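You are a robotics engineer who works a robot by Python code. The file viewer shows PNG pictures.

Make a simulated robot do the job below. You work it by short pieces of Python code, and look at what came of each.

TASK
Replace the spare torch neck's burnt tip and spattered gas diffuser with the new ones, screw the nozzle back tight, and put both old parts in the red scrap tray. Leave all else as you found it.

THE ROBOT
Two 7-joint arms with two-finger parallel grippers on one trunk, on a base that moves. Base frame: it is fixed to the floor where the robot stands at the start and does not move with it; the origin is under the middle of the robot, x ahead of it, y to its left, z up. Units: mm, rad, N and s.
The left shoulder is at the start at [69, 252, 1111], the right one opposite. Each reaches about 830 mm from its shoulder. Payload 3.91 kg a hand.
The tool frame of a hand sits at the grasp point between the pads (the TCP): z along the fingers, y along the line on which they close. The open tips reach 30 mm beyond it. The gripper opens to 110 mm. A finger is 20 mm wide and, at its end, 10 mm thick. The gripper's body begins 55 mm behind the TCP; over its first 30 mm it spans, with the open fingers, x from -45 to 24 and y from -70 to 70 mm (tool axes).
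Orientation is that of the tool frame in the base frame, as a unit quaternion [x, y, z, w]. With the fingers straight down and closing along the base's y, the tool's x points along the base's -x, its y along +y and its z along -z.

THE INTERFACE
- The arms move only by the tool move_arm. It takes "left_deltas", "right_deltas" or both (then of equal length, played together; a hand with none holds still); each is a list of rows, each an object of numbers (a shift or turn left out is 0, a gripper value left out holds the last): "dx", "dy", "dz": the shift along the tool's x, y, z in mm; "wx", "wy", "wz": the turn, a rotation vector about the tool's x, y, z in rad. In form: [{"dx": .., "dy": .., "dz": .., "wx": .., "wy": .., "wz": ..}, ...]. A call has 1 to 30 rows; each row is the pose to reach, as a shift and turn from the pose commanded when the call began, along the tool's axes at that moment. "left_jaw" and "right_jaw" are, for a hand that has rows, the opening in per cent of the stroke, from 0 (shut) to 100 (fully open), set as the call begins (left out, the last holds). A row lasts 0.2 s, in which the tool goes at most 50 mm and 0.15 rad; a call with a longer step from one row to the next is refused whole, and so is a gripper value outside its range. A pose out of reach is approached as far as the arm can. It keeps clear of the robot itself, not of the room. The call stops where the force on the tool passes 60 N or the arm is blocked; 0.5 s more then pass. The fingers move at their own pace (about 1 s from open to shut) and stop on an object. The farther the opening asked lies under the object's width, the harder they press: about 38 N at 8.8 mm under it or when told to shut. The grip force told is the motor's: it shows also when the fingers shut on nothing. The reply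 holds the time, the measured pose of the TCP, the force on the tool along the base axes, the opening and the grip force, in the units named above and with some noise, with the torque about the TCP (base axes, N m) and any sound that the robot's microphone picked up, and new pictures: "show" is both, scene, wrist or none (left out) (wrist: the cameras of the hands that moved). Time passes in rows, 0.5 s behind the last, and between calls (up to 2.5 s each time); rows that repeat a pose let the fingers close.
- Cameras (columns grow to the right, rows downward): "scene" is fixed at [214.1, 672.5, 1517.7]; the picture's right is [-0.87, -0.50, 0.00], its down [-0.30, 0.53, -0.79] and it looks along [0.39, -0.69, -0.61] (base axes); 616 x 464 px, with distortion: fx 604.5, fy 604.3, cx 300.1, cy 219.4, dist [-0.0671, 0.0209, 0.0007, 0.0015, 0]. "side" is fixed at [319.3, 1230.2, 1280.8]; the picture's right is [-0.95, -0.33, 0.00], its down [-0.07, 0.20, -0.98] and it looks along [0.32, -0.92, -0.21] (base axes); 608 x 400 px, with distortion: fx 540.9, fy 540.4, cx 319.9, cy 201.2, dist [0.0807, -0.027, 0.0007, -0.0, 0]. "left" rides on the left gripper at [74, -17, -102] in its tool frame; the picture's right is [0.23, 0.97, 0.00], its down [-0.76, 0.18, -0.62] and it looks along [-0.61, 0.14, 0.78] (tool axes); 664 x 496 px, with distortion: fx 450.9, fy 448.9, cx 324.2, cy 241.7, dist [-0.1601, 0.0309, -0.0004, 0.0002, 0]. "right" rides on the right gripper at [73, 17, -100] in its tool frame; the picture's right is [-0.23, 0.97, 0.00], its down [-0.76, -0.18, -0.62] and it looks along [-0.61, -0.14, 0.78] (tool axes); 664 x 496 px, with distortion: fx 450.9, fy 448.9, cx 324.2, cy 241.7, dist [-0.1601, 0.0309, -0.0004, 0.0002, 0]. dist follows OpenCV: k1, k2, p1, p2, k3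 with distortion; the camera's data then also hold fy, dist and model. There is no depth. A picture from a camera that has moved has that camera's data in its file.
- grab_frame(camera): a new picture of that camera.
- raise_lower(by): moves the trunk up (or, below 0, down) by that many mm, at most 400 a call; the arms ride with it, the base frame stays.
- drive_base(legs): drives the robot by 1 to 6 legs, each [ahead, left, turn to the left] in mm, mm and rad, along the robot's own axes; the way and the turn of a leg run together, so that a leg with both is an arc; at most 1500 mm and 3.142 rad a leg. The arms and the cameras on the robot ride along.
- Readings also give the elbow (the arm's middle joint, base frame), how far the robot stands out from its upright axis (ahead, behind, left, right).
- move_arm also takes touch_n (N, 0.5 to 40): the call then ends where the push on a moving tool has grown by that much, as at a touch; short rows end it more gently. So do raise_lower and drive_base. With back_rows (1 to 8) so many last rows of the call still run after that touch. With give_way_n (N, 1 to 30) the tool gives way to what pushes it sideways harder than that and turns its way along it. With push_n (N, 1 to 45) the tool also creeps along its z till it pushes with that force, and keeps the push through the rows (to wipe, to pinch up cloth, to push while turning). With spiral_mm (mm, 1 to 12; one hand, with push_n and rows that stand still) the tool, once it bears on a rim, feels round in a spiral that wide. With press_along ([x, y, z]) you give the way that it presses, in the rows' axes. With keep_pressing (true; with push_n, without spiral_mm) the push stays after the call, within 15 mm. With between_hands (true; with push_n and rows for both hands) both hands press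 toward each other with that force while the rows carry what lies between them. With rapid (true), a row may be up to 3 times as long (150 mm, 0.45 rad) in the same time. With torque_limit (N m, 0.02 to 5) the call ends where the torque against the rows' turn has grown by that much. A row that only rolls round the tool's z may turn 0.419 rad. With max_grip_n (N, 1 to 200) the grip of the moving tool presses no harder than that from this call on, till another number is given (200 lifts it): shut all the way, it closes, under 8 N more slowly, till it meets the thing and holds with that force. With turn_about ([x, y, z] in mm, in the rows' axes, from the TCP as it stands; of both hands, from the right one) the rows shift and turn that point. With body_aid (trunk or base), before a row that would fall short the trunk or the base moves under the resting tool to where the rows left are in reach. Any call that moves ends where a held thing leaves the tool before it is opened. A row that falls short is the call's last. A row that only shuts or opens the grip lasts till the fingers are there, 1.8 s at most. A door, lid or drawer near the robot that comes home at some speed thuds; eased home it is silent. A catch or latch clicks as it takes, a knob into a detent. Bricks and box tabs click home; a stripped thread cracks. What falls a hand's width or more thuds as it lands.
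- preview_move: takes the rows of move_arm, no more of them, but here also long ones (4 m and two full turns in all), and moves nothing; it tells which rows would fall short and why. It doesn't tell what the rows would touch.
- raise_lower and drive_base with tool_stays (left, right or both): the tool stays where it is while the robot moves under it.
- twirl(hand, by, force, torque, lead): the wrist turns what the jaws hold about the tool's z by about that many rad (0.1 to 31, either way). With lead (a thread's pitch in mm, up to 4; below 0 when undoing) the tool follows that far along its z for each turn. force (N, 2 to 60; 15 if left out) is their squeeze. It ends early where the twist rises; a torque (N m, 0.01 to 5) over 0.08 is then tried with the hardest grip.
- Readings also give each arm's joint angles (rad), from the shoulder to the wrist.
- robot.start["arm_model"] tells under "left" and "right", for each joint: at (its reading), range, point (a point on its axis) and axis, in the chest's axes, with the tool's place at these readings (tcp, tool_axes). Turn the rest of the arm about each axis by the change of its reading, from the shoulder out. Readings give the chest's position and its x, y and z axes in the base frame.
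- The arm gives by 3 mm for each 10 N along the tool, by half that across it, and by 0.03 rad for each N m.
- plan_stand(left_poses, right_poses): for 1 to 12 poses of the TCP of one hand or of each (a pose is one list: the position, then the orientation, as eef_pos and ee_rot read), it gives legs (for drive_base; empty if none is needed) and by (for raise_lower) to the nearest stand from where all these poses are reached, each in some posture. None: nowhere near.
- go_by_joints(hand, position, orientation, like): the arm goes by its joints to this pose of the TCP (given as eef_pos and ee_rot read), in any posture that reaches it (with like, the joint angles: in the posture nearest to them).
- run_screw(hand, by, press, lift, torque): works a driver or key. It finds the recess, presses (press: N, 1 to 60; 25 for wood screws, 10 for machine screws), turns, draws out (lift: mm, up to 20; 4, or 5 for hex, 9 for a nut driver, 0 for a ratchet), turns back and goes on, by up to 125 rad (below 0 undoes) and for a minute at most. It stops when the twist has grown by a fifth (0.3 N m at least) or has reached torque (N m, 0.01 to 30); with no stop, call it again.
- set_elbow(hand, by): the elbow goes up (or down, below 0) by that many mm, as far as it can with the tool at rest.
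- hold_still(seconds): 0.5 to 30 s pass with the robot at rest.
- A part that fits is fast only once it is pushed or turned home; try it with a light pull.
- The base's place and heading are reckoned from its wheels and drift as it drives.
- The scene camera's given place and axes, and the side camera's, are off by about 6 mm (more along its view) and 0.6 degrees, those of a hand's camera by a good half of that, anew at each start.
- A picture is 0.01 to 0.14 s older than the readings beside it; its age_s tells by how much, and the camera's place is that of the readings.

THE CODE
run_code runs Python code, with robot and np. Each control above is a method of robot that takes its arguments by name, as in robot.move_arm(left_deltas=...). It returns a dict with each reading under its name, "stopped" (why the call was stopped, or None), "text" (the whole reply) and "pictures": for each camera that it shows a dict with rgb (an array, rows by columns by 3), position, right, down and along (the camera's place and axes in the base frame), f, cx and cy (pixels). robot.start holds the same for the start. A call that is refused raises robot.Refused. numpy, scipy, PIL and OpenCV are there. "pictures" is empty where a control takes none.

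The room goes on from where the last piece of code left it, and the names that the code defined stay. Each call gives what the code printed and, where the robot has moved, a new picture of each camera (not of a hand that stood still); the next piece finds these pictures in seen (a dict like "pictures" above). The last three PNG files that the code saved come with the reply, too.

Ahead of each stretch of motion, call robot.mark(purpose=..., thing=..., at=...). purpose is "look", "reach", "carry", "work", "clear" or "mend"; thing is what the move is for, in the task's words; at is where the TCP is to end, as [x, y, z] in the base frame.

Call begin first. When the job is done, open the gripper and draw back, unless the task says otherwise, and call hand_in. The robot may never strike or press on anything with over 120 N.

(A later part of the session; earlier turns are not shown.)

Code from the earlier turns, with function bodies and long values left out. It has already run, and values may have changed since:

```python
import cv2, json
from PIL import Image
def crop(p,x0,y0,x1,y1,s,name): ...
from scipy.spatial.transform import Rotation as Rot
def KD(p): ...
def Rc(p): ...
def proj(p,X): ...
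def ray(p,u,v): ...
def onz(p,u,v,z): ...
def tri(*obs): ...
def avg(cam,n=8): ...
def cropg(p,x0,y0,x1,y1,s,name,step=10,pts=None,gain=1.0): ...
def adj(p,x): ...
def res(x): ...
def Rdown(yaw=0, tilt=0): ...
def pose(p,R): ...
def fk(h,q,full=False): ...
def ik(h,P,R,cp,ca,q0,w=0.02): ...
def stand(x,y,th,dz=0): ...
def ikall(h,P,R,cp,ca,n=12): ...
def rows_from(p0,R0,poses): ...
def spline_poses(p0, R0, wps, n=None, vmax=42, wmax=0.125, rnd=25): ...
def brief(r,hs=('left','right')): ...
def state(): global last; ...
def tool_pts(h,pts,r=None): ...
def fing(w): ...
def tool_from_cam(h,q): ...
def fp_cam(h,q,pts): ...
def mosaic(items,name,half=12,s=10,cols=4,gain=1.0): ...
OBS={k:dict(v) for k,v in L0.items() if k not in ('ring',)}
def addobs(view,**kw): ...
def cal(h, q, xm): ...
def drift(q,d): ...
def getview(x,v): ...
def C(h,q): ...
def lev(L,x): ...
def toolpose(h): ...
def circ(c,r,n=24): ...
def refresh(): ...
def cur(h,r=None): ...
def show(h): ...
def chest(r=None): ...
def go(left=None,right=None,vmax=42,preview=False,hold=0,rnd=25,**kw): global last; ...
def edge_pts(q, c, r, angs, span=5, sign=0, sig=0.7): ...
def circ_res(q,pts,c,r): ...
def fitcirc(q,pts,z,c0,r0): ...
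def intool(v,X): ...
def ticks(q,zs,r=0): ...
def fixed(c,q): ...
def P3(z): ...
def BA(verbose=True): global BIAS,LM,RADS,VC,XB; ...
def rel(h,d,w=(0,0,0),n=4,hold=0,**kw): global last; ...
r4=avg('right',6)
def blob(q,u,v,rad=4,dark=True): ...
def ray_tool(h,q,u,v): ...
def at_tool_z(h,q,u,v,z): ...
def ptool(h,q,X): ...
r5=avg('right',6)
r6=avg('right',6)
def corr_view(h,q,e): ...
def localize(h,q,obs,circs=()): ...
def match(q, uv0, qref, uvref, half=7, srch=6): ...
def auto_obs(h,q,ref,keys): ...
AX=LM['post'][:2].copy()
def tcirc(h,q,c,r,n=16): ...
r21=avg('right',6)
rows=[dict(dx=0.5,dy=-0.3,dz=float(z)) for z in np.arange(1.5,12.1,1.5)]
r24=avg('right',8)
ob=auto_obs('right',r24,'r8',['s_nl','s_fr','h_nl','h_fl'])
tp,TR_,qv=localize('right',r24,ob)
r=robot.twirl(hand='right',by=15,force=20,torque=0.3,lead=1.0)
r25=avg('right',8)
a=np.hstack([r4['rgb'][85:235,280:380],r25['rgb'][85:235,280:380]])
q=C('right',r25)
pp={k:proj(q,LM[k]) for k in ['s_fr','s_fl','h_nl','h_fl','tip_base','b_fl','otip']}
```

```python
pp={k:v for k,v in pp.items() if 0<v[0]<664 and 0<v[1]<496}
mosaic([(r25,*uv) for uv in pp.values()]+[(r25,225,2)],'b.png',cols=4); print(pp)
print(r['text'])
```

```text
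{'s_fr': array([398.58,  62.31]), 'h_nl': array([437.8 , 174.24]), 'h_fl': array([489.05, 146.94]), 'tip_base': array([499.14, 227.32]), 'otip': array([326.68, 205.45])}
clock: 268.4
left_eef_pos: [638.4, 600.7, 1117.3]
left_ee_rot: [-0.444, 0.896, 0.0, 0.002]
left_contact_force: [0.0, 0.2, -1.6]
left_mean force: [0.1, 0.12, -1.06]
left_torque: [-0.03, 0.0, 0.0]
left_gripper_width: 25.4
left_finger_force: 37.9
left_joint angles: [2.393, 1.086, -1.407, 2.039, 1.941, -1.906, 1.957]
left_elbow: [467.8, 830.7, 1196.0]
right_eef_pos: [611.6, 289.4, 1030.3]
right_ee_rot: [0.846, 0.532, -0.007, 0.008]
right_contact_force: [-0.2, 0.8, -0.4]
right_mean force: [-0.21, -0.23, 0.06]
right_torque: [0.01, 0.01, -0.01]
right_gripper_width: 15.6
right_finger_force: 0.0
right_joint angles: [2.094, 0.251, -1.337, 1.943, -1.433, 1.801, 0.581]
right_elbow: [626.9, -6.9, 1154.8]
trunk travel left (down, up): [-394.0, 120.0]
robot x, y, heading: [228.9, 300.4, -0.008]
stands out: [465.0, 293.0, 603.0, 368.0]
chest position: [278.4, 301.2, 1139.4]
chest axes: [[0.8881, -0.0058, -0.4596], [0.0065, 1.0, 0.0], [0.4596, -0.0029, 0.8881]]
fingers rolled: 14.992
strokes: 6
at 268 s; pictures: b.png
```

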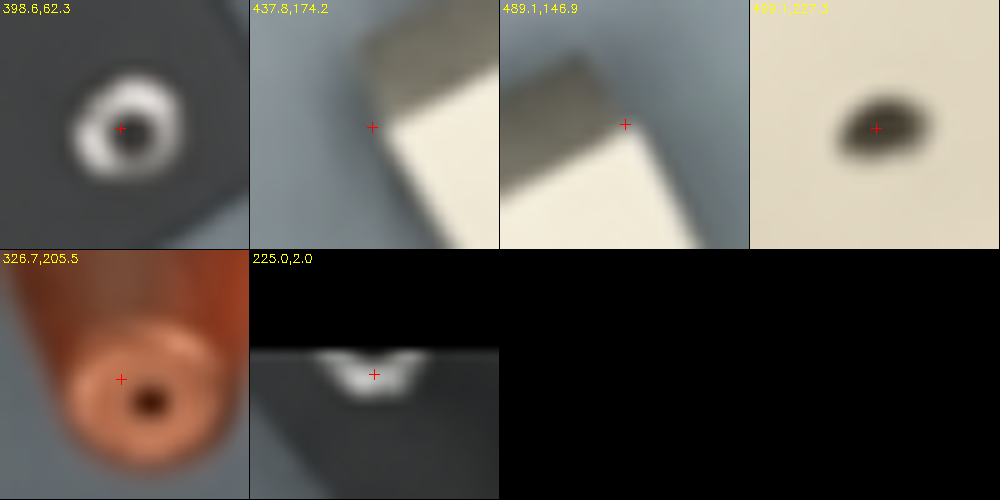

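```python
ob=dict(s_fr=(399.7,62.7),h_nl=(439.3,174.4),h_fl=(490,147),tip_base=(499.8,227.3,0.6))
tp,TR_,qv=localize('right',r25,ob)
print('tool',tp,TR_.as_matrix()[:,2].round(4).tolist(),'post in tool',TR_.inv().apply(LM['post']-tp))
def z_on_axis(qv,u,v,rad=0):
    o,d=ray(qv,u,v); h=d[:2]/np.linalg.norm(d[:2]); s_=(AX-o[:2])@h; lat=np.cross(np.r_[h,0],np.r_[AX-o[:2],0])[2]
    return round(o[2]+d[2]*(s_-rad)/np.linalg.norm(d[:2]),2),round(lat,2)
print('new',z_on_axis(qv,329.6,207.7),'old',z_on_axis(VC['r4'],329.5,211.7))
def prof(q,u,v0,v1):
    return q['rgb'][v0:v1,u-2:u+3].astype(float).mean(1)
mk=lambda qv:np.r_[proj(qv,np.r_[circ(P3(992.65),5.55,24),circ(P3(992.65),4.65,24),circ(P3(955.5),12.8,24),circ(P3(968),9.6,24)])]
cropg(r25,290,80,365,225,8,'a.png',pts=mk(qv),gain=1.2)
cropg(r4,290,80,365,225,8,'b.png',pts=mk(VC['r4']),gain=1.7)
```

```text
corr [-0.4   0.54  0.03  0.46  0.51 -0.68] res [ 0.1 -0.4 -1.1 -0.   0.2  0.3  0.5  0.2]
tool [ 612.96  289.83 1031.97] [-0.0045, -0.0189, -0.9998] post in tool [ 0.06 -0.35 39.33]
new (np.float64(1023.31), np.float64(-0.25)) old (np.float64(1022.35), np.float64(-0.05))
at 268 s; pictures: a.png, b.png
```

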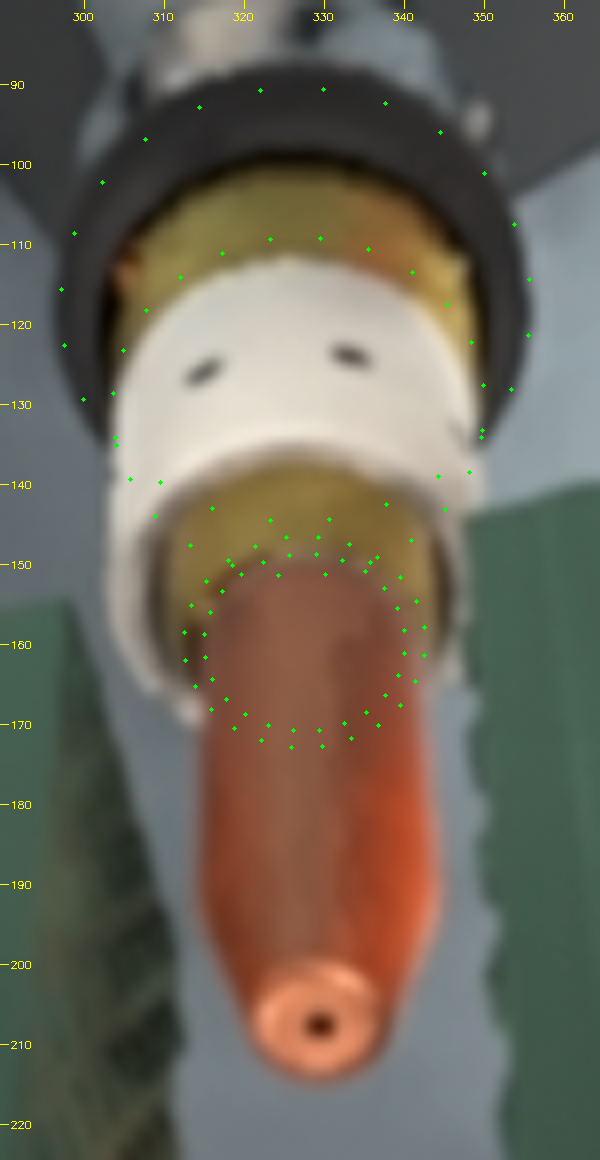

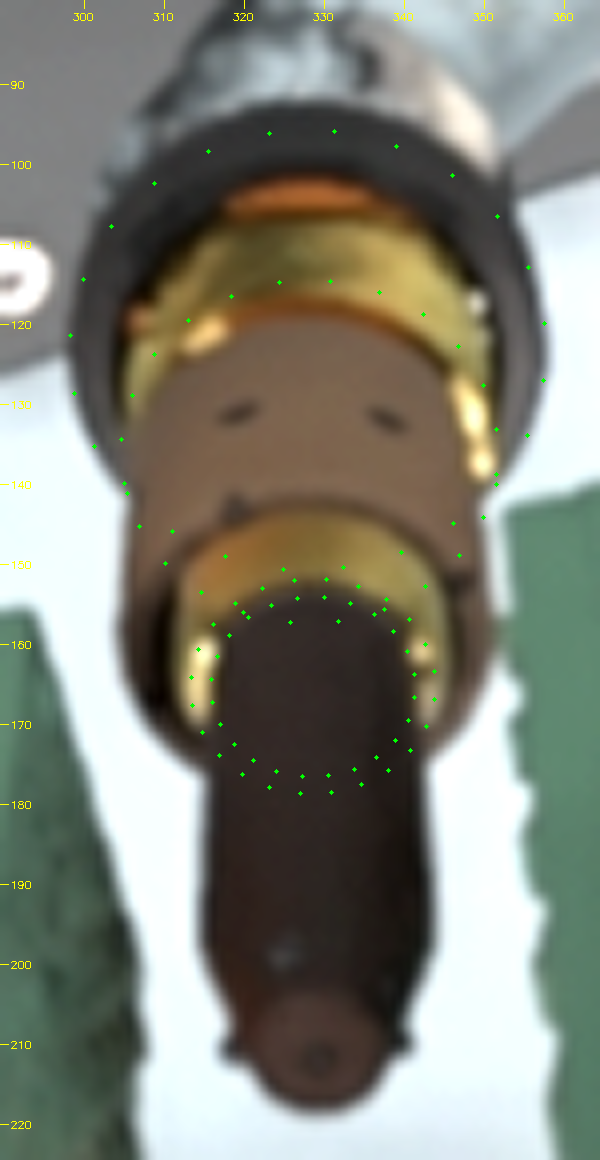

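```python
def roll_rows(d,w0,total,step=0.4):
    n=int(np.ceil(abs(total)/step)); R0_=Rot.from_rotvec(w0); rows=[]
    for a in np.linspace(0,total,n+1):
        w=(R0_*Rot.from_rotvec([0,0,a])).as_rotvec()
        rows.append(dict(dx=float(d[0]),dy=float(d[1]),dz=float(d[2]),wx=float(w[0]),wy=float(w[1]),wz=float(w[2])))
    return rows
zt=TR_.inv().apply([0,0,-1]); w0=np.cross([0,0,1],zt)*0.85
d=TR_.inv().apply(P3(1029.5)-tp); print(w0,d)
robot.mark(purpose='mend',thing='new tip',at=[612.5,289.3,1029.5])
r=robot.move_arm(right_deltas=roll_rows(d,w0,-2.37)); last=r; brief(r,['right']); refresh()
r26=avg('right',8)
ob=auto_obs('right',r26,'r8',['s_nl','s_fr','h_nl','h_fl'])
tp,TR_,qv=localize('right',r26,ob)
print('tool',tp,TR_.as_matrix()[:,2].round(4).tolist(),'post in tool',TR_.inv().apply(LM['post']-tp))
uv=blob(r26,329,208,3); print(uv,z_on_axis(qv,*uv))
cropg(r26,290,80,365,225,8,'a.png',pts=mk(qv),gain=1.2)
```

```text
[ 0.    0.02 -0.  ] [-0.64 -0.2   2.48]
t 270.3 stopped: None
right [ 612.7  287.5 1028.9] yaw 0.354 z [0.002, 0.002, -1.0] F [-1.0, 0.2, 0.5] T [0.01, -0.01, 0.03] w 15.6 g 0.1 q [ 2.18  0.28 -1.42  1.96 -1.39  1.69 -1.8 ] el [617.7, -19.3, 1175.7]
right joints allow a turn about the tool's z of: [5.236, -1.222]
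corr [ 0.13  0.62  1.05  0.56  0.08 -0.57] res [ 0.9  0.6  0.4 -0.6 -1.3  0.6  0.1 -0.3]
tool [ 612.58  288.16 1028.47] [0.0017, -0.0002, -1.0] post in tool [-0.26  1.12 35.82]
(np.float64(325.4), np.float64(206.1)) (np.float64(1019.64), np.float64(2.3))
at 270 s; pictures: scene, right, side, a.png
```

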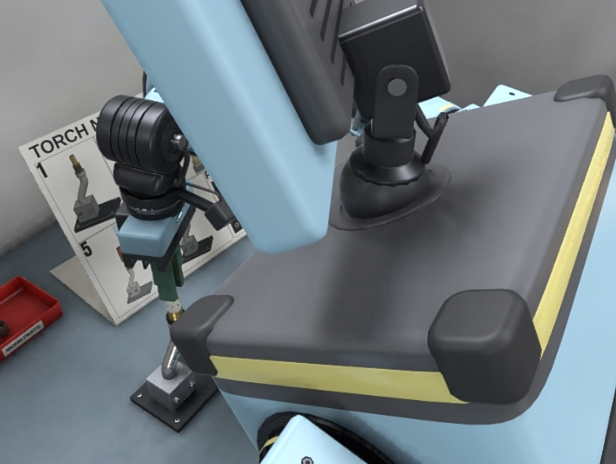

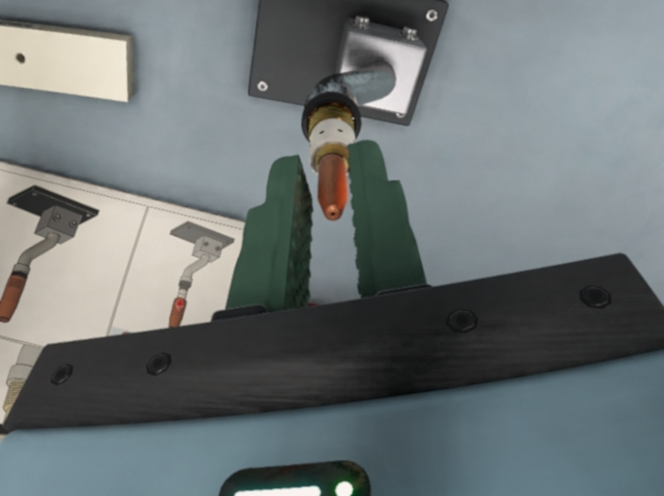

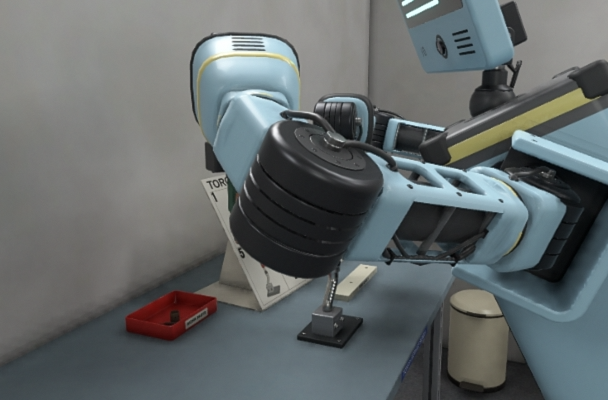

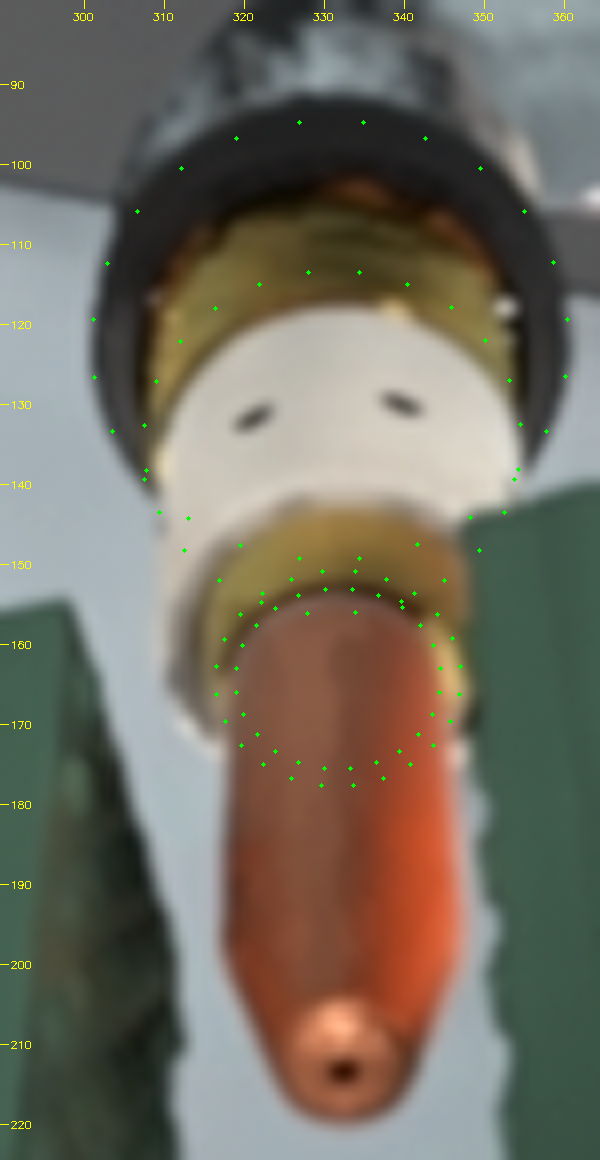

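```python
print(z_on_axis(qv,332.4,213.3))
robot.mark(purpose='work',thing='new tip',at=[612.5,289.3,1027.5])
r=robot.move_arm(right_deltas=[dict(dy=0.8,dx=-0.2)],right_jaw=0,max_grip_n=200); last=r; brief(r,['right'])
rows=[dict(wz=0.)]*3+[dict(wz=float(a)) for a in np.arange(0.25,4.51,0.25)]
r=robot.move_arm(right_deltas=rows,push_n=6,torque_limit=0.2); last=r; brief(r,['right']); refresh(); show('right')
```

```text
(np.float64(1023.59), np.float64(0.15))
t 270.8 stopped: None
right [ 611.7  291.4 1027.8] yaw 0.356 z [0.0, 0.0, -1.0] F [0.2, -0.2, -0.3] T [0.0, -0.02, -0.02] w 8.0 g 37.6 q [ 2.18  0.28 -1.42  1.96 -1.39  1.7  -1.8 ] el [616.2, -15.7, 1173.6]
right joints allow a turn about the tool's z of: [5.236, -1.222]
t 275.5 stopped: None
right [ 611.6  289.8 1027.1] yaw 2.136 z [0.003, -0.004, -1.0] F [-0.2, -0.4, 5.9] T [0.01, -0.03, 0.02] w 8.0 g 37.9 q [ 2.44  0.28 -1.68  1.96 -1.23  1.44  2.63] el [603.1, -15.6, 1248.5]
right joints allow a turn about the tool's z of: [0.698, -5.585]
right cam-pose [ 611.96  290.4  1027.  ] yaw 2.134 z [0.0033, -0.0045, -1.0]
at 275 s; pictures: scene, right, side
```

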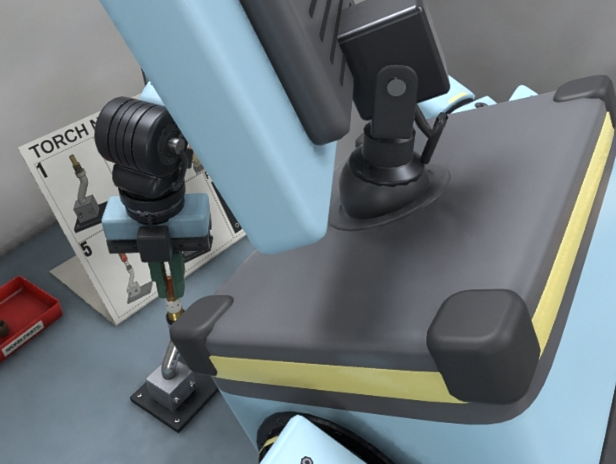

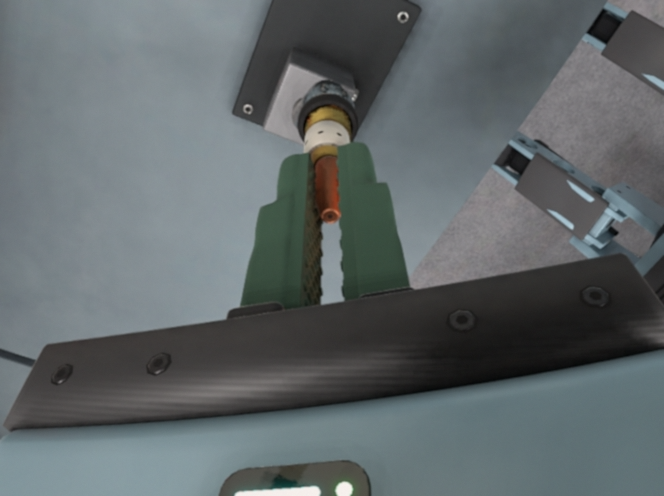

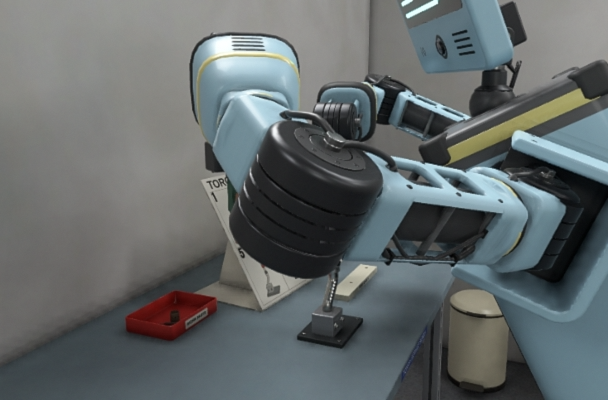

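```python
r27=avg('right',8); q=C('right',r27)
pp={k:proj(q,LM[k]) for k in ['s_fr','s_fl','s_nl','s_nr','b_fl','otip']}
pp={k:v for k,v in pp.items() if 0<v[0]<664 and 0<v[1]<496}
mosaic([(r27,*uv) for uv in pp.values()],'b.png',cols=4); print(pp)
cropg(r27,290,80,365,230,8,'a.png',pts=mk(q),gain=1.2)
```

```text
{'s_fl': array([248.34, 106.9 ]), 's_nl': array([338.12, 142.65]), 's_nr': array([403.01,  14.26]), 'b_fl': array([264.24, 128.03]), 'otip': array([328.76, 210.26])}
at 275 s; pictures: b.png, a.png
```

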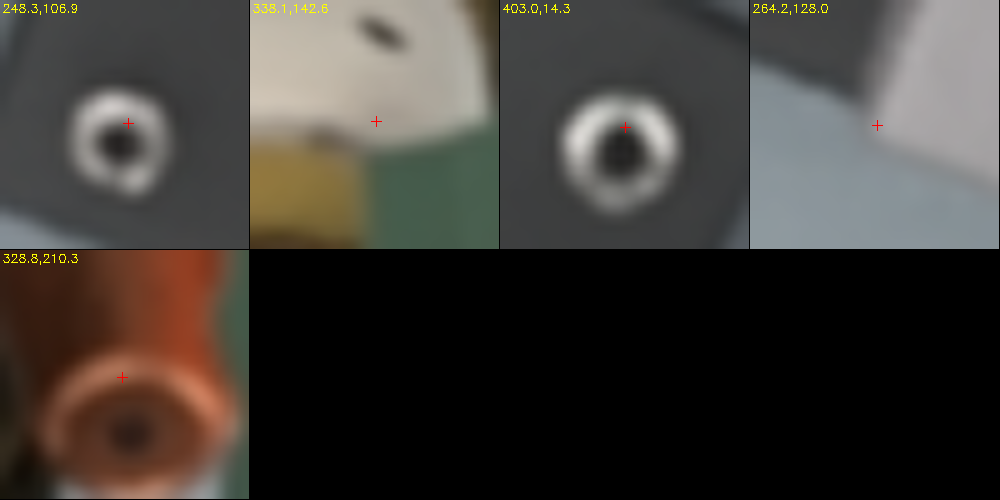

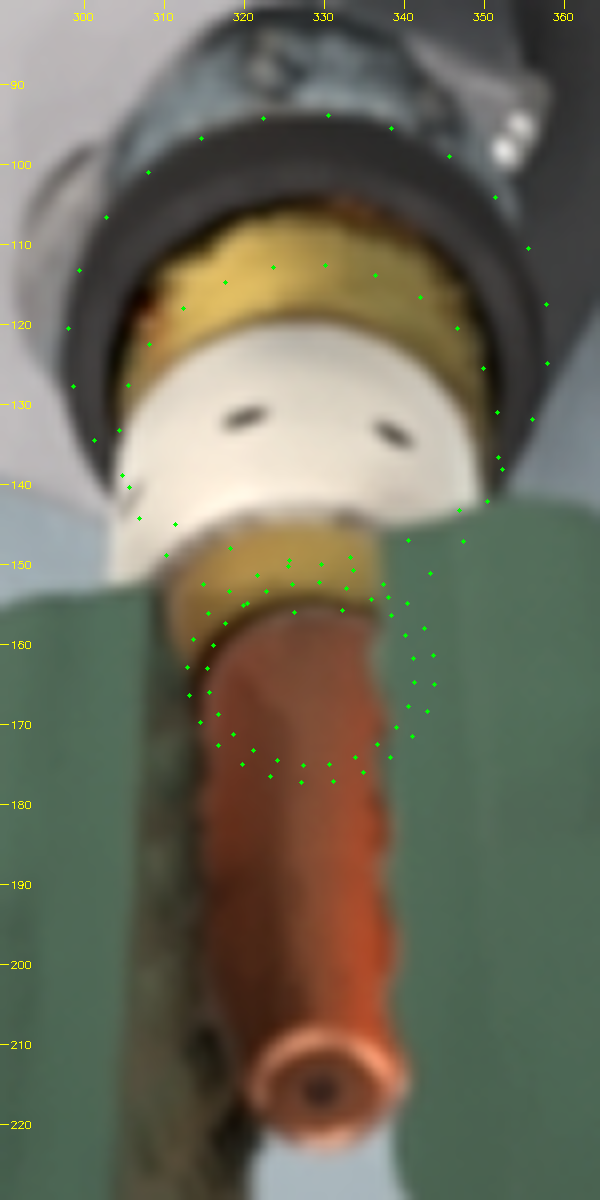

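```python
tp,TR_,qv=localize('right',r27,dict(s_fl=(247.5,108.9),s_nr=(402.5,16.8)))
print('tool',tp,'post in tool',TR_.inv().apply(LM['post']-tp),z_on_axis(qv,329.6,215.8))
r=robot.move_arm(right_deltas=[dict(dz=-2.),dict(dz=-4.),dict(dz=-4.),dict(dz=-4.),dict(dz=-4.)]); last=r; brief(r,['right']); print(r.get('right_mean force')); refresh()
```

```text
corr [ 0.04 -1.12 -0.48 -1.45 -0.11  0.97] res [ 0.7  0.  -0.4 -0.5]
tool [ 612.    289.28 1026.52] post in tool [ 0.02 -0.43 33.88] (np.float64(1023.27), np.float64(-0.57))
t 276.5 stopped: None
right [ 611.6  289.8 1030. ] yaw 2.136 z [0.003, -0.006, -1.0] F [0.6, 0.0, -0.1] T [0.0, -0.03, 0.02] w 8.0 g 37.8 q [ 2.44  0.28 -1.68  1.96 -1.23  1.44  2.63] el [599.0, -17.0, 1247.1]
right joints allow a turn about the tool's z of: [0.698, -5.585]
[0.19, -0.15, 0.01]
at 277 s; pictures: scene, side
```

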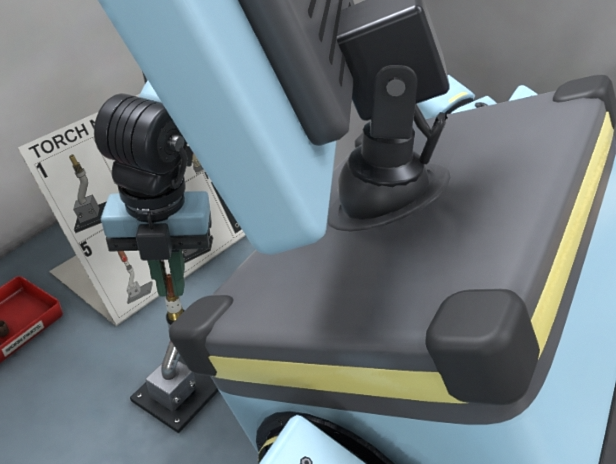

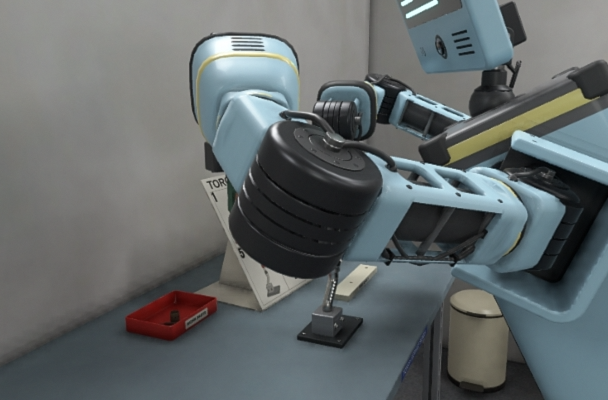

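```python
r28=avg('right',10); sc28=avg('scene',10)
a=np.hstack([r27['rgb'][125:185,300:355],r28['rgb'][125:185,300:355],r6['rgb'][125:185,300:355]])
Image.fromarray(cv2.resize((a*1.6).clip(0,255).astype(np.uint8),None,fx=9,fy=9,interpolation=cv2.INTER_CUBIC)).save('a.png')
cropg(sc28,145,255,205,330,12,'b.png',gain=1.4)
```

```text
at 277 s; pictures: a.png, b.png
```

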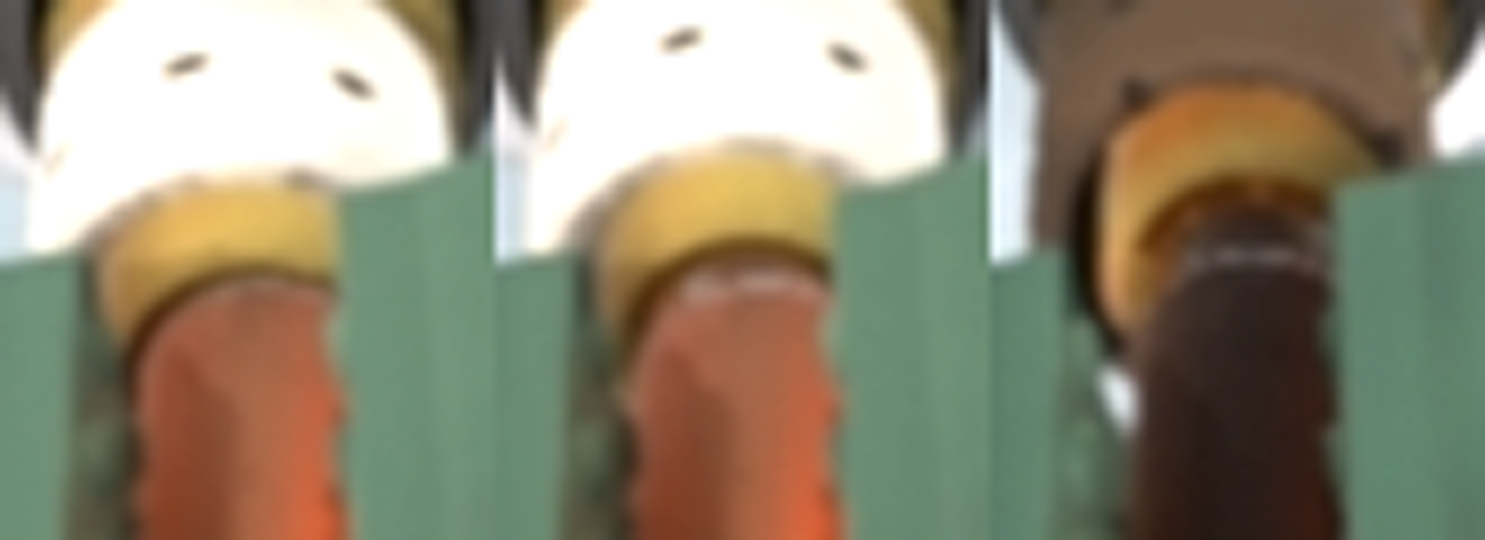

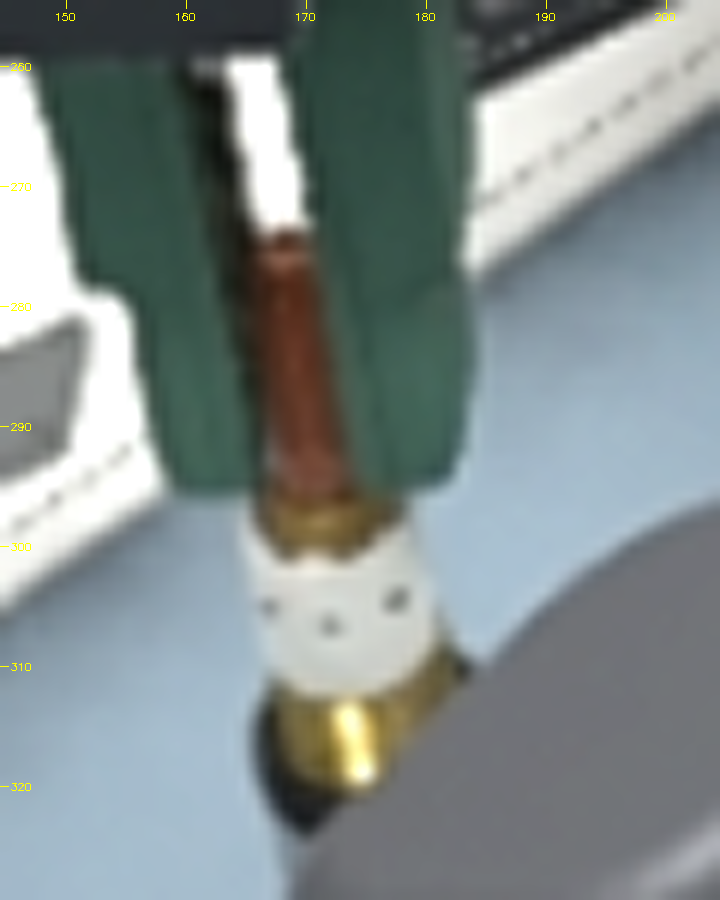

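```python
robot.mark(purpose='work',thing='new tip',at=[612.5,289.3,1027])
r=robot.move_arm(right_deltas=[dict(dz=1.5),dict(dz=3.0)]); last=r; brief(r,['right'])
rows=[dict(wz=0.)]+[dict(wz=-float(a)) for a in np.linspace(0.4,5.2,13)]
r=robot.move_arm(right_deltas=rows,right_jaw=14); last=r; brief(r,['right']); refresh()
r29=avg('right',8); q=C('right',r29)
pp={k:proj(q,LM[k]) for k in ['s_fr','s_fl','s_nl','s_nr','h_nl','h_fl','otip']}
pp={k:v for k,v in pp.items() if 0<v[0]<664 and 0<v[1]<496}
mosaic([(r29,*uv) for uv in pp.values()],'b.png',cols=4); print(pp)
cropg(r29,290,80,365,230,8,'a.png',pts=mk(q),gain=1.2)
```

```text
t 277.2 stopped: None
right [ 611.8  289.5 1026.9] yaw 2.134 z [0.008, -0.002, -1.0] F [1.0, 0.8, 1.9] T [0.03, -0.06, -0.01] w 8.0 g 38.3 q [ 2.44  0.28 -1.68  1.96 -1.23  1.44  2.63] el [598.5, -17.1, 1246.7]
right joints allow a turn about the tool's z of: [0.698, -5.585]
t 280.7 stopped: None
right [ 611.3  289.7 1026.8] yaw 1.056 z [0.001, -0.006, -1.0] F [-0.1, -0.7, -0.6] T [-0.04, 0.02, 0.01] w 15.4 g 0.0 q [ 2.14  0.27 -1.4   1.96 -1.41  1.73 -2.5 ] el [621.9, -11.5, 1167.9]
right joints allow a turn about the tool's z of: [5.934, -0.524]
{'s_fr': array([247.44,  37.79]), 's_fl': array([339.98, 145.1 ]), 's_nl': array([420.82,  90.22]), 'otip': array([325.29, 218.58])}
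at 281 s; pictures: scene, right, side, b.png, a.png
```

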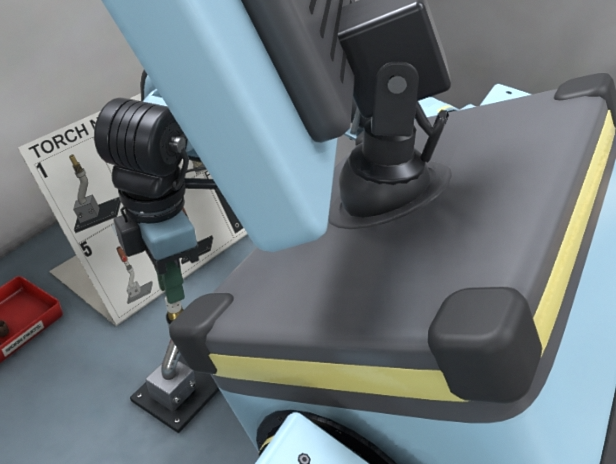

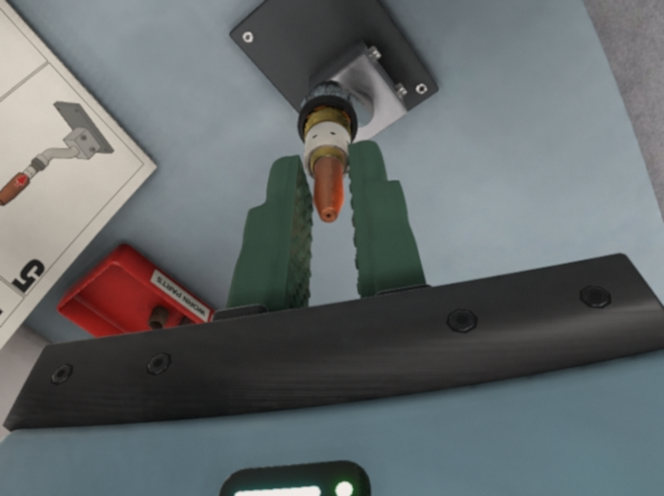

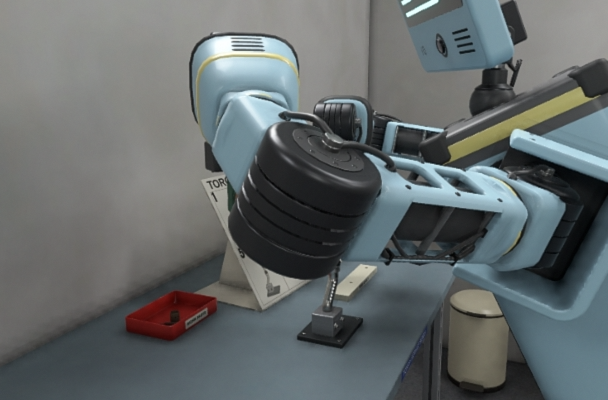

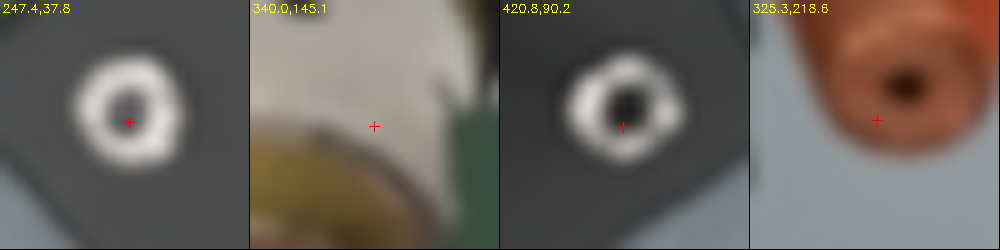

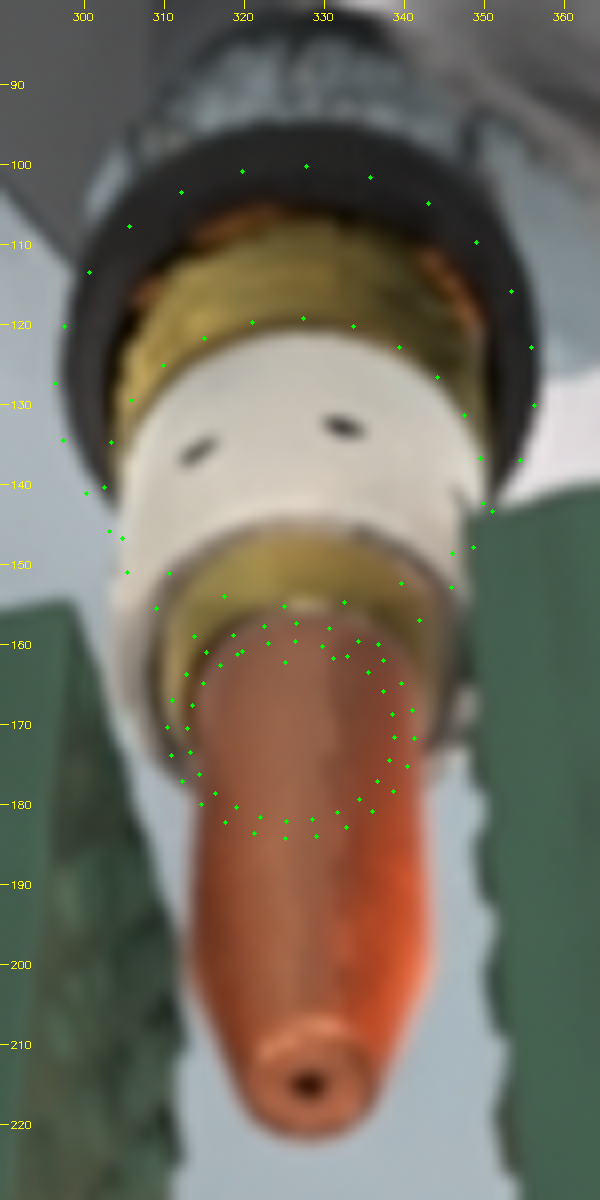

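```python
tp,TR_,qv=localize('right',r29,dict(s_fr=(247.4,36.6),s_nl=(421,88.7)))
print('tool',tp,TR_.as_matrix()[:,2].round(4).tolist(),'post in tool',TR_.inv().apply(LM['post']-tp),z_on_axis(qv,328.1,215.1))
cropg(r29,290,80,365,230,8,'a.png',pts=mk(qv),gain=1.2)
r=robot.move_arm(right_deltas=[dict()],right_jaw=0); last=r; brief(r,['right'])
rows=[dict(wz=0.)]*3+[dict(wz=float(a)) for a in np.arange(0.2,5.21,0.2)]
r=robot.move_arm(right_deltas=rows,push_n=10,torque_limit=0.2); last=r; brief(r,['right']); refresh(); show('right')
```

```text
corr [ 0.45  0.42  0.2   0.84 -0.6  -0.67] res [ 0.  -0.2 -0.1  0.6]
tool [ 611.13  289.55 1026.41] [0.0033, -0.0069, -1.0] post in tool [-0.6  -1.1  33.77] (np.float64(1021.53), np.float64(-0.81))
t 281.2 stopped: None
right [ 611.7  289.7 1026.7] yaw 1.056 z [0.001, -0.006, -1.0] F [1.5, -0.6, -0.3] T [-0.02, -0.07, 0.01] w 8.5 g 38.1 q [ 2.14  0.27 -1.4   1.96 -1.41  1.73 -2.5 ] el [621.9, -11.5, 1167.9]
right joints allow a turn about the tool's z of: [5.934, -0.524]
t 287.5 stopped: None
right [ 611.8  289.7 1026.4] yaw 2.136 z [0.004, -0.009, -1.0] F [0.8, -2.1, 9.9] T [-0.06, -0.06, 0.05] w 8.5 g 37.6 q [ 2.39  0.28 -1.65  1.96 -1.26  1.48  2.65] el [605.1, -17.4, 1240.0]
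right joints allow a turn about the tool's z of: [0.698, -5.585]
right cam-pose [ 612.08  289.24 1025.41] yaw 2.135 z [0.0039, -0.0099, -0.9999]
at 287 s; pictures: scene, right, side, a.png
```

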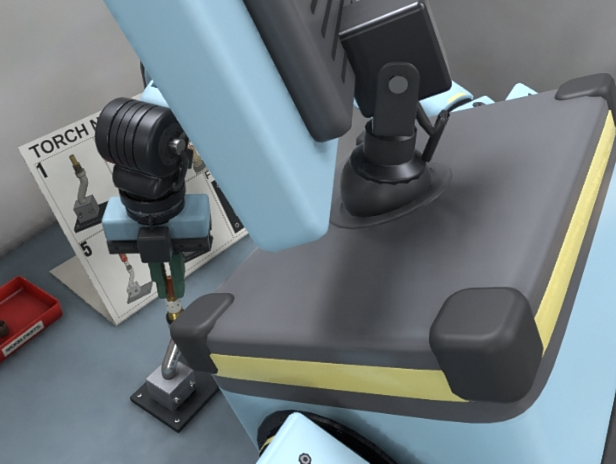

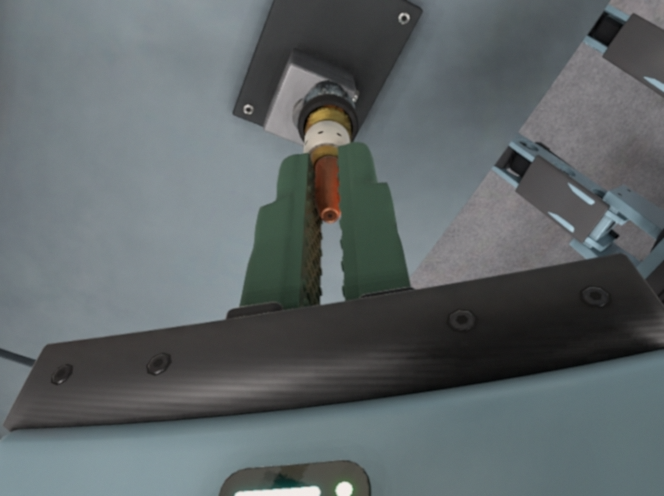

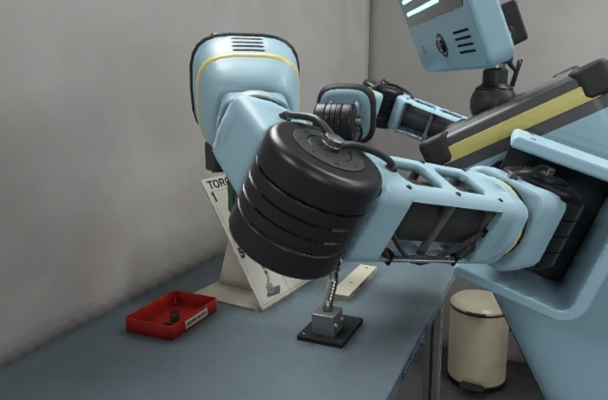

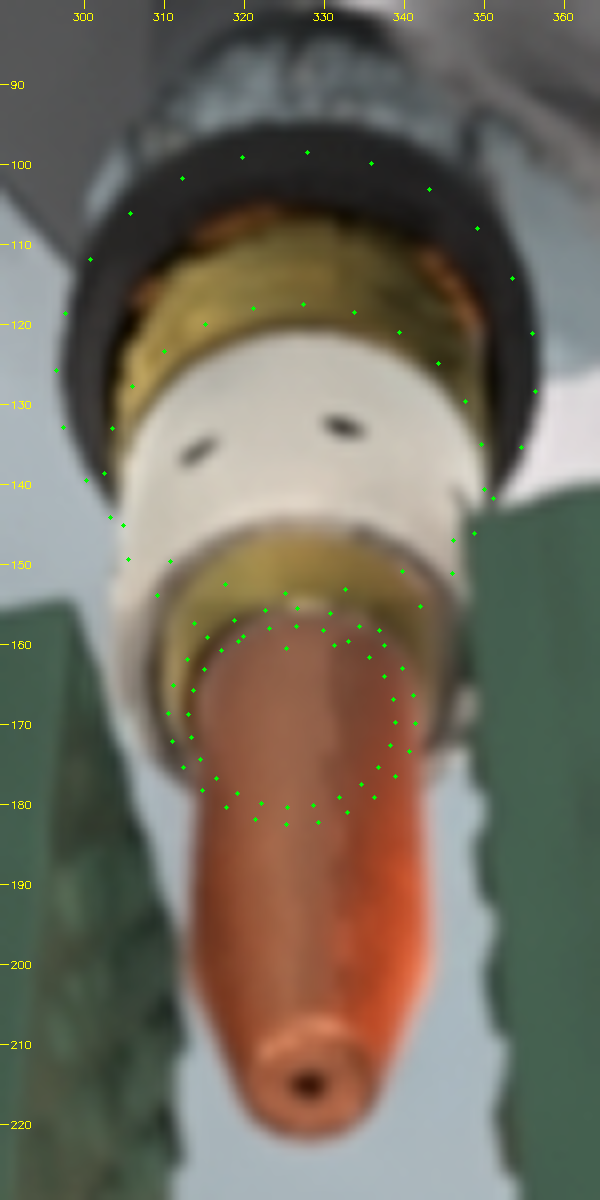

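```python
r30=avg('right',10)
a=np.hstack([r27['rgb'][85:230,295:360],r30['rgb'][85:230,295:360]])
Image.fromarray(cv2.resize((a*1.3).clip(0,255).astype(np.uint8),None,fx=8,fy=8,interpolation=cv2.INTER_CUBIC)).save('a.png')
for nm,uv,hf in [('ring',(328,98),9),('brass',(328,110),8),('holes',(329,133),9),('post',(322,148),5),('base',(325,158),4),('top',(329.6,215.8),6),('s_fl',(247.5,108.9),7),('s_nr',(402.5,16.8),7)]:
    m,mx=match(r30,uv,r27,uv,half=hf,srch=4); print(nm,m-uv,round(mx,2))
```

```text
ring [0.25 0.25] 0.96
brass [0.25 0.5 ] 0.98
holes [0.   0.25] 0.99
post [ 1.25 -0.5 ] 0.97
base [0.25 0.  ] 0.96
top [-0.25 -0.5 ] 0.98
s_fl [0.5 0.5] 0.98
s_nr [1.   1.25] 0.99
at 287 s; pictures: a.png
```

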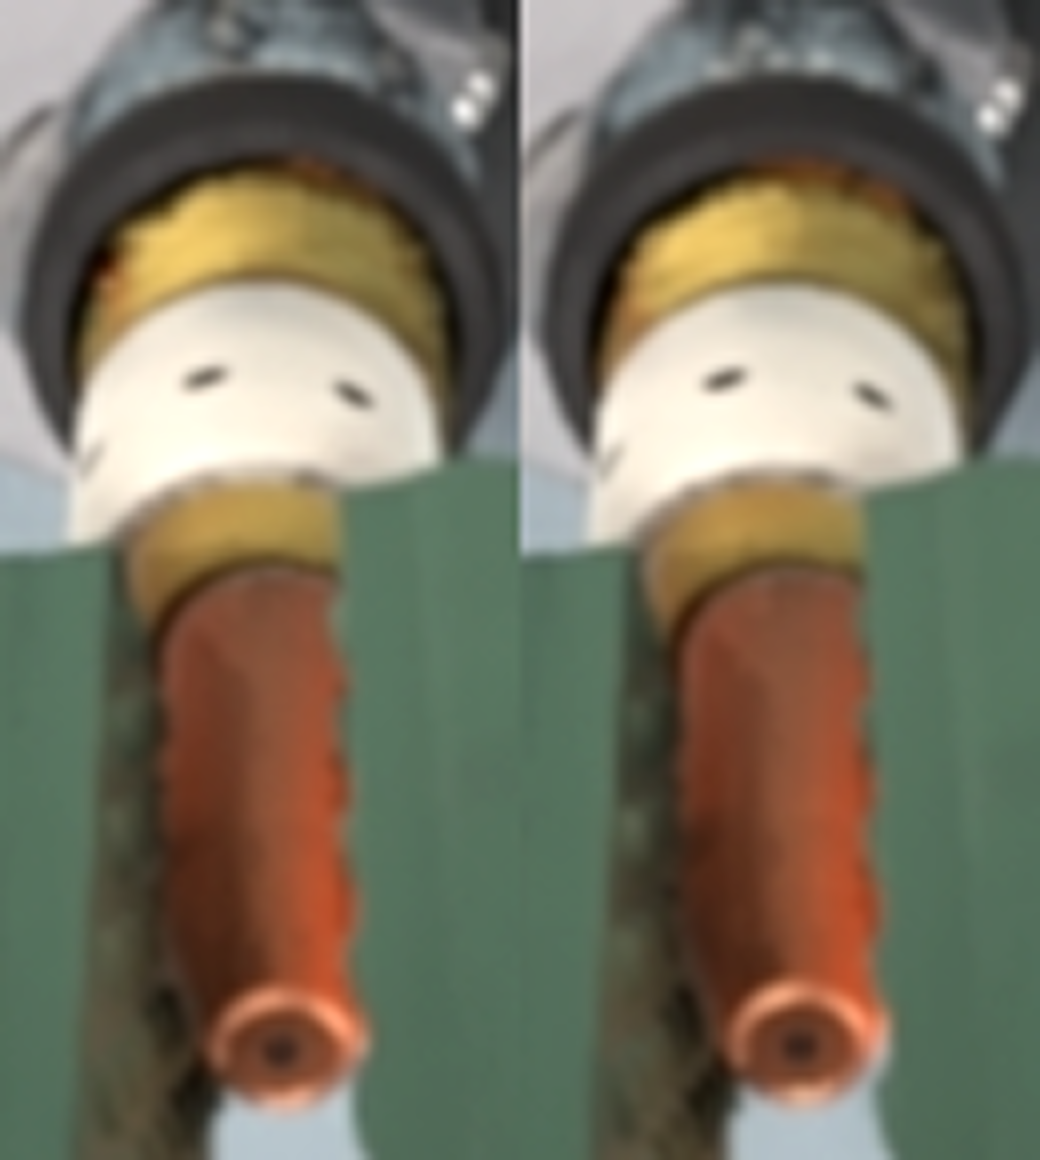

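```python
def screw_c(q,uv):
    # centre of a screw head: centroid of the bright ring
    g=q['rgb'].astype(float).mean(2); u,v=uv
    for it in range(6):
        y,x=np.mgrid[int(v)-10:int(v)+11,int(u)-10:int(u)+11]; ok=(y>=0)&(y<496)&(x>=0)&(x<664)
        G=g[y.clip(0,495),x.clip(0,663)]; m=(np.hypot(x-u,y-v)<7.5)&ok
        bg=np.median(G[(np.hypot(x-u,y-v)>7.5)&ok]); w=np.clip((G-bg-15)/35,0,1)*m
        u,v=(w*x).sum()/w.sum(),(w*y).sum()/w.sum()
    return (round(u,2),round(v,2))
its=[]
for nm,im in [('r5',r5),('r6',r6)]:
    q=C('right',im)
    for k in ['s_fr','s_nl','h_fl','h_nl']:
        uv=proj(q,LM[k])
        if 5<uv[0]<660 and 5<uv[1]<300:
            c=screw_c(im,uv) if k[0]=='s' else uv
            its.append((im,*c)); print(nm,k,uv,c)
its+=[(r5,330.6,210.3),(r6,329.5,209.3),(r24,328.8,207.2),(r21,329,207.5)]
mosaic(its,'a.png',gain=1.6,cols=5)
```

```text
r5 s_fr [255.97  81.26] (np.float64(255.25), np.float64(80.32))
r5 s_nl [430.71  29.68] (np.float64(429.51), np.float64(28.46))
r5 h_fl [117.12  82.96] [117.12  82.96]
r5 h_nl [122.85  20.48] [122.85  20.48]
r6 s_fr [248.6   26.82] (np.float64(249.93), np.float64(24.79))
r6 s_nl [411.14  95.81] (np.float64(411.96), np.float64(94.2))
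at 287 s; pictures: a.png
```

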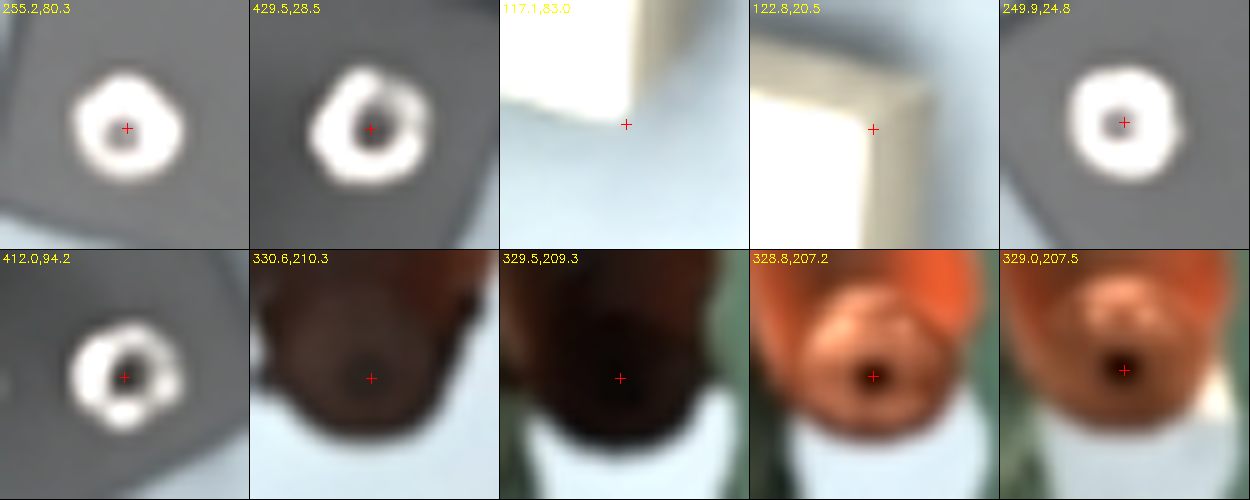

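```python
def ring_edge(qv):
    a0=np.arctan2(*(qv['position'][:2]-AX)[::-1])
    return edge_pts(qv,P3(950.5),12.8,a0+np.linspace(-0.9,0.9,15),3,+1)
SET={'r4':(r4,{k:OBS[k]['r4'] for k in ['s_nr','s_fr','s_fl','h_nl','h_fl']},(329.5,211.7)),
'r5':(r5,dict(s_fr=(255.1,80.6),s_nl=(429.7,28.3),h_fl=(117.5,83),h_nl=(122.3,19.3)),(330.5,210.5)),
'r6':(r6,dict(s_fr=(249.7,24.9),s_nl=(412.2,94)),(329.4,210.3)),
'r24':(r24,auto_obs('right',r24,'r8',['s_nl','s_fr','h_nl','h_fl']),(328.8,207.2)),
'r25':(r25,dict(s_fr=(399.7,62.7),h_nl=(439.3,174.4),h_fl=(490,147),tip_base=(499.8,227.3,0.6)),(329.6,207.7)),
'r26':(r26,auto_obs('right',r26,'r8',['s_nl','s_fr','h_nl','h_fl']),(332.4,213.3)),
'r27':(r27,dict(s_fl=(247.5,108.9),s_nr=(402.5,16.8)),(329.6,215.8)),
'r29':(r29,dict(s_fr=(247.4,36.6),s_nl=(421,88.7)),(328.1,215.1)),
'r30':(r30,dict(s_fl=(248,109.4),s_nr=(403.5,18.05)),(329.35,215.3))}
for k,(im,ob,uv) in SET.items():
    tp,TR_,qv=localize('right',im,ob)
    e=ring_edge(qv); rr=circ_res(qv,e,P3(950.5),12.8)
    print('   ',k,'az %.2f'%np.arctan2(*(AX-qv['position'][:2])[::-1]),'tool',tp,'tip',z_on_axis(qv,*uv),'ring res',np.median(rr).round(2),rr[:3].mean().round(2),rr[-3:].mean().round(2))
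```

```text
corr [ 0.02 -0.26 -0.17 -0.64 -0.02 -0.11] res [ 0.4 -0.2 -0.1 -0.2 -0.5  0.1 -0.2  0.3  0.2  0. ]
    r4 az -0.41 tool [ 612.27  289.68 1028.8 ] tip (np.float64(1022.59), np.float64(-0.36)) ring res -0.43 0.1 -0.45
corr [ 0.28  0.46  0.62  0.5  -0.33 -1.54] res [ 0.8 -0.4  0.5  0.7 -1.8 -1.5  0.2  1.6]
    r5 az 0.26 tool [ 612.28  289.15 1029.85] tip (np.float64(1023.14), np.float64(-0.35)) ring res -0.53 -0.45 -0.35
corr [ 0.97  0.37  0.33  0.67 -1.38 -0.12] res [-0.3  0.1  0.   0.3]
    r6 az 0.96 tool [ 612.37  289.28 1034.87] tip (np.float64(1028.27), np.float64(-0.18)) ring res -0.32 0.58 -0.62
corr [-0.94  0.54  0.33  0.13  1.42  1.43] res [ 0.3 -0.5  0.9 -0.3 -0.6  0.9 -0.2 -0.3]
    r24 az 0.14 tool [ 613.02  289.16 1029.9 ] tip (np.float64(1022.54), np.float64(0.32)) ring res -0.94 -0.31 -1.1
corr [-0.4   0.54  0.03  0.46  0.51 -0.68] res [ 0.1 -0.4 -1.1 -0.   0.2  0.3  0.5  0.2]
    r25 az -2.22 tool [ 612.96  289.83 1031.97] tip (np.float64(1023.31), np.float64(-0.25)) ring res -0.85 -0.93 -0.49
corr [ 0.13  0.62  1.05  0.56  0.08 -0.57] res [ 0.9  0.6  0.4 -0.6 -1.3  0.6  0.1 -0.3]
    r26 az 0.16 tool [ 612.58  288.16 1028.47] tip (np.float64(1023.59), np.float64(0.15)) ring res -0.85 -0.69 -0.86
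corr [ 0.04 -1.12 -0.48 -1.45 -0.11  0.97] res [ 0.7  0.  -0.4 -0.5]
    r27 az 1.92 tool [ 612.    289.28 1026.52] tip (np.float64(1023.27), np.float64(-0.57)) ring res -0.53 -0.17 -0.14
corr [ 0.45  0.42  0.2   0.84 -0.6  -0.67] res [ 0.  -0.2 -0.1  0.6]
    r29 az 0.82 tool [ 611.13  289.55 1026.41] tip (np.float64(1021.53), np.float64(-0.81)) ring res -0.11 1.34 -0.14
corr [ 0.27  0.37  0.14  1.01 -0.76  2.07] res [ 0.4  1.3 -0.5 -0.9]
    r30 az 1.93 tool [ 612.35  289.61 1025.54] tip (np.float64(1022.29), np.float64(-0.05)) ring res 0.11 -0.31 0.76
at 287 s; pictures: none, as the robot has not moved
```

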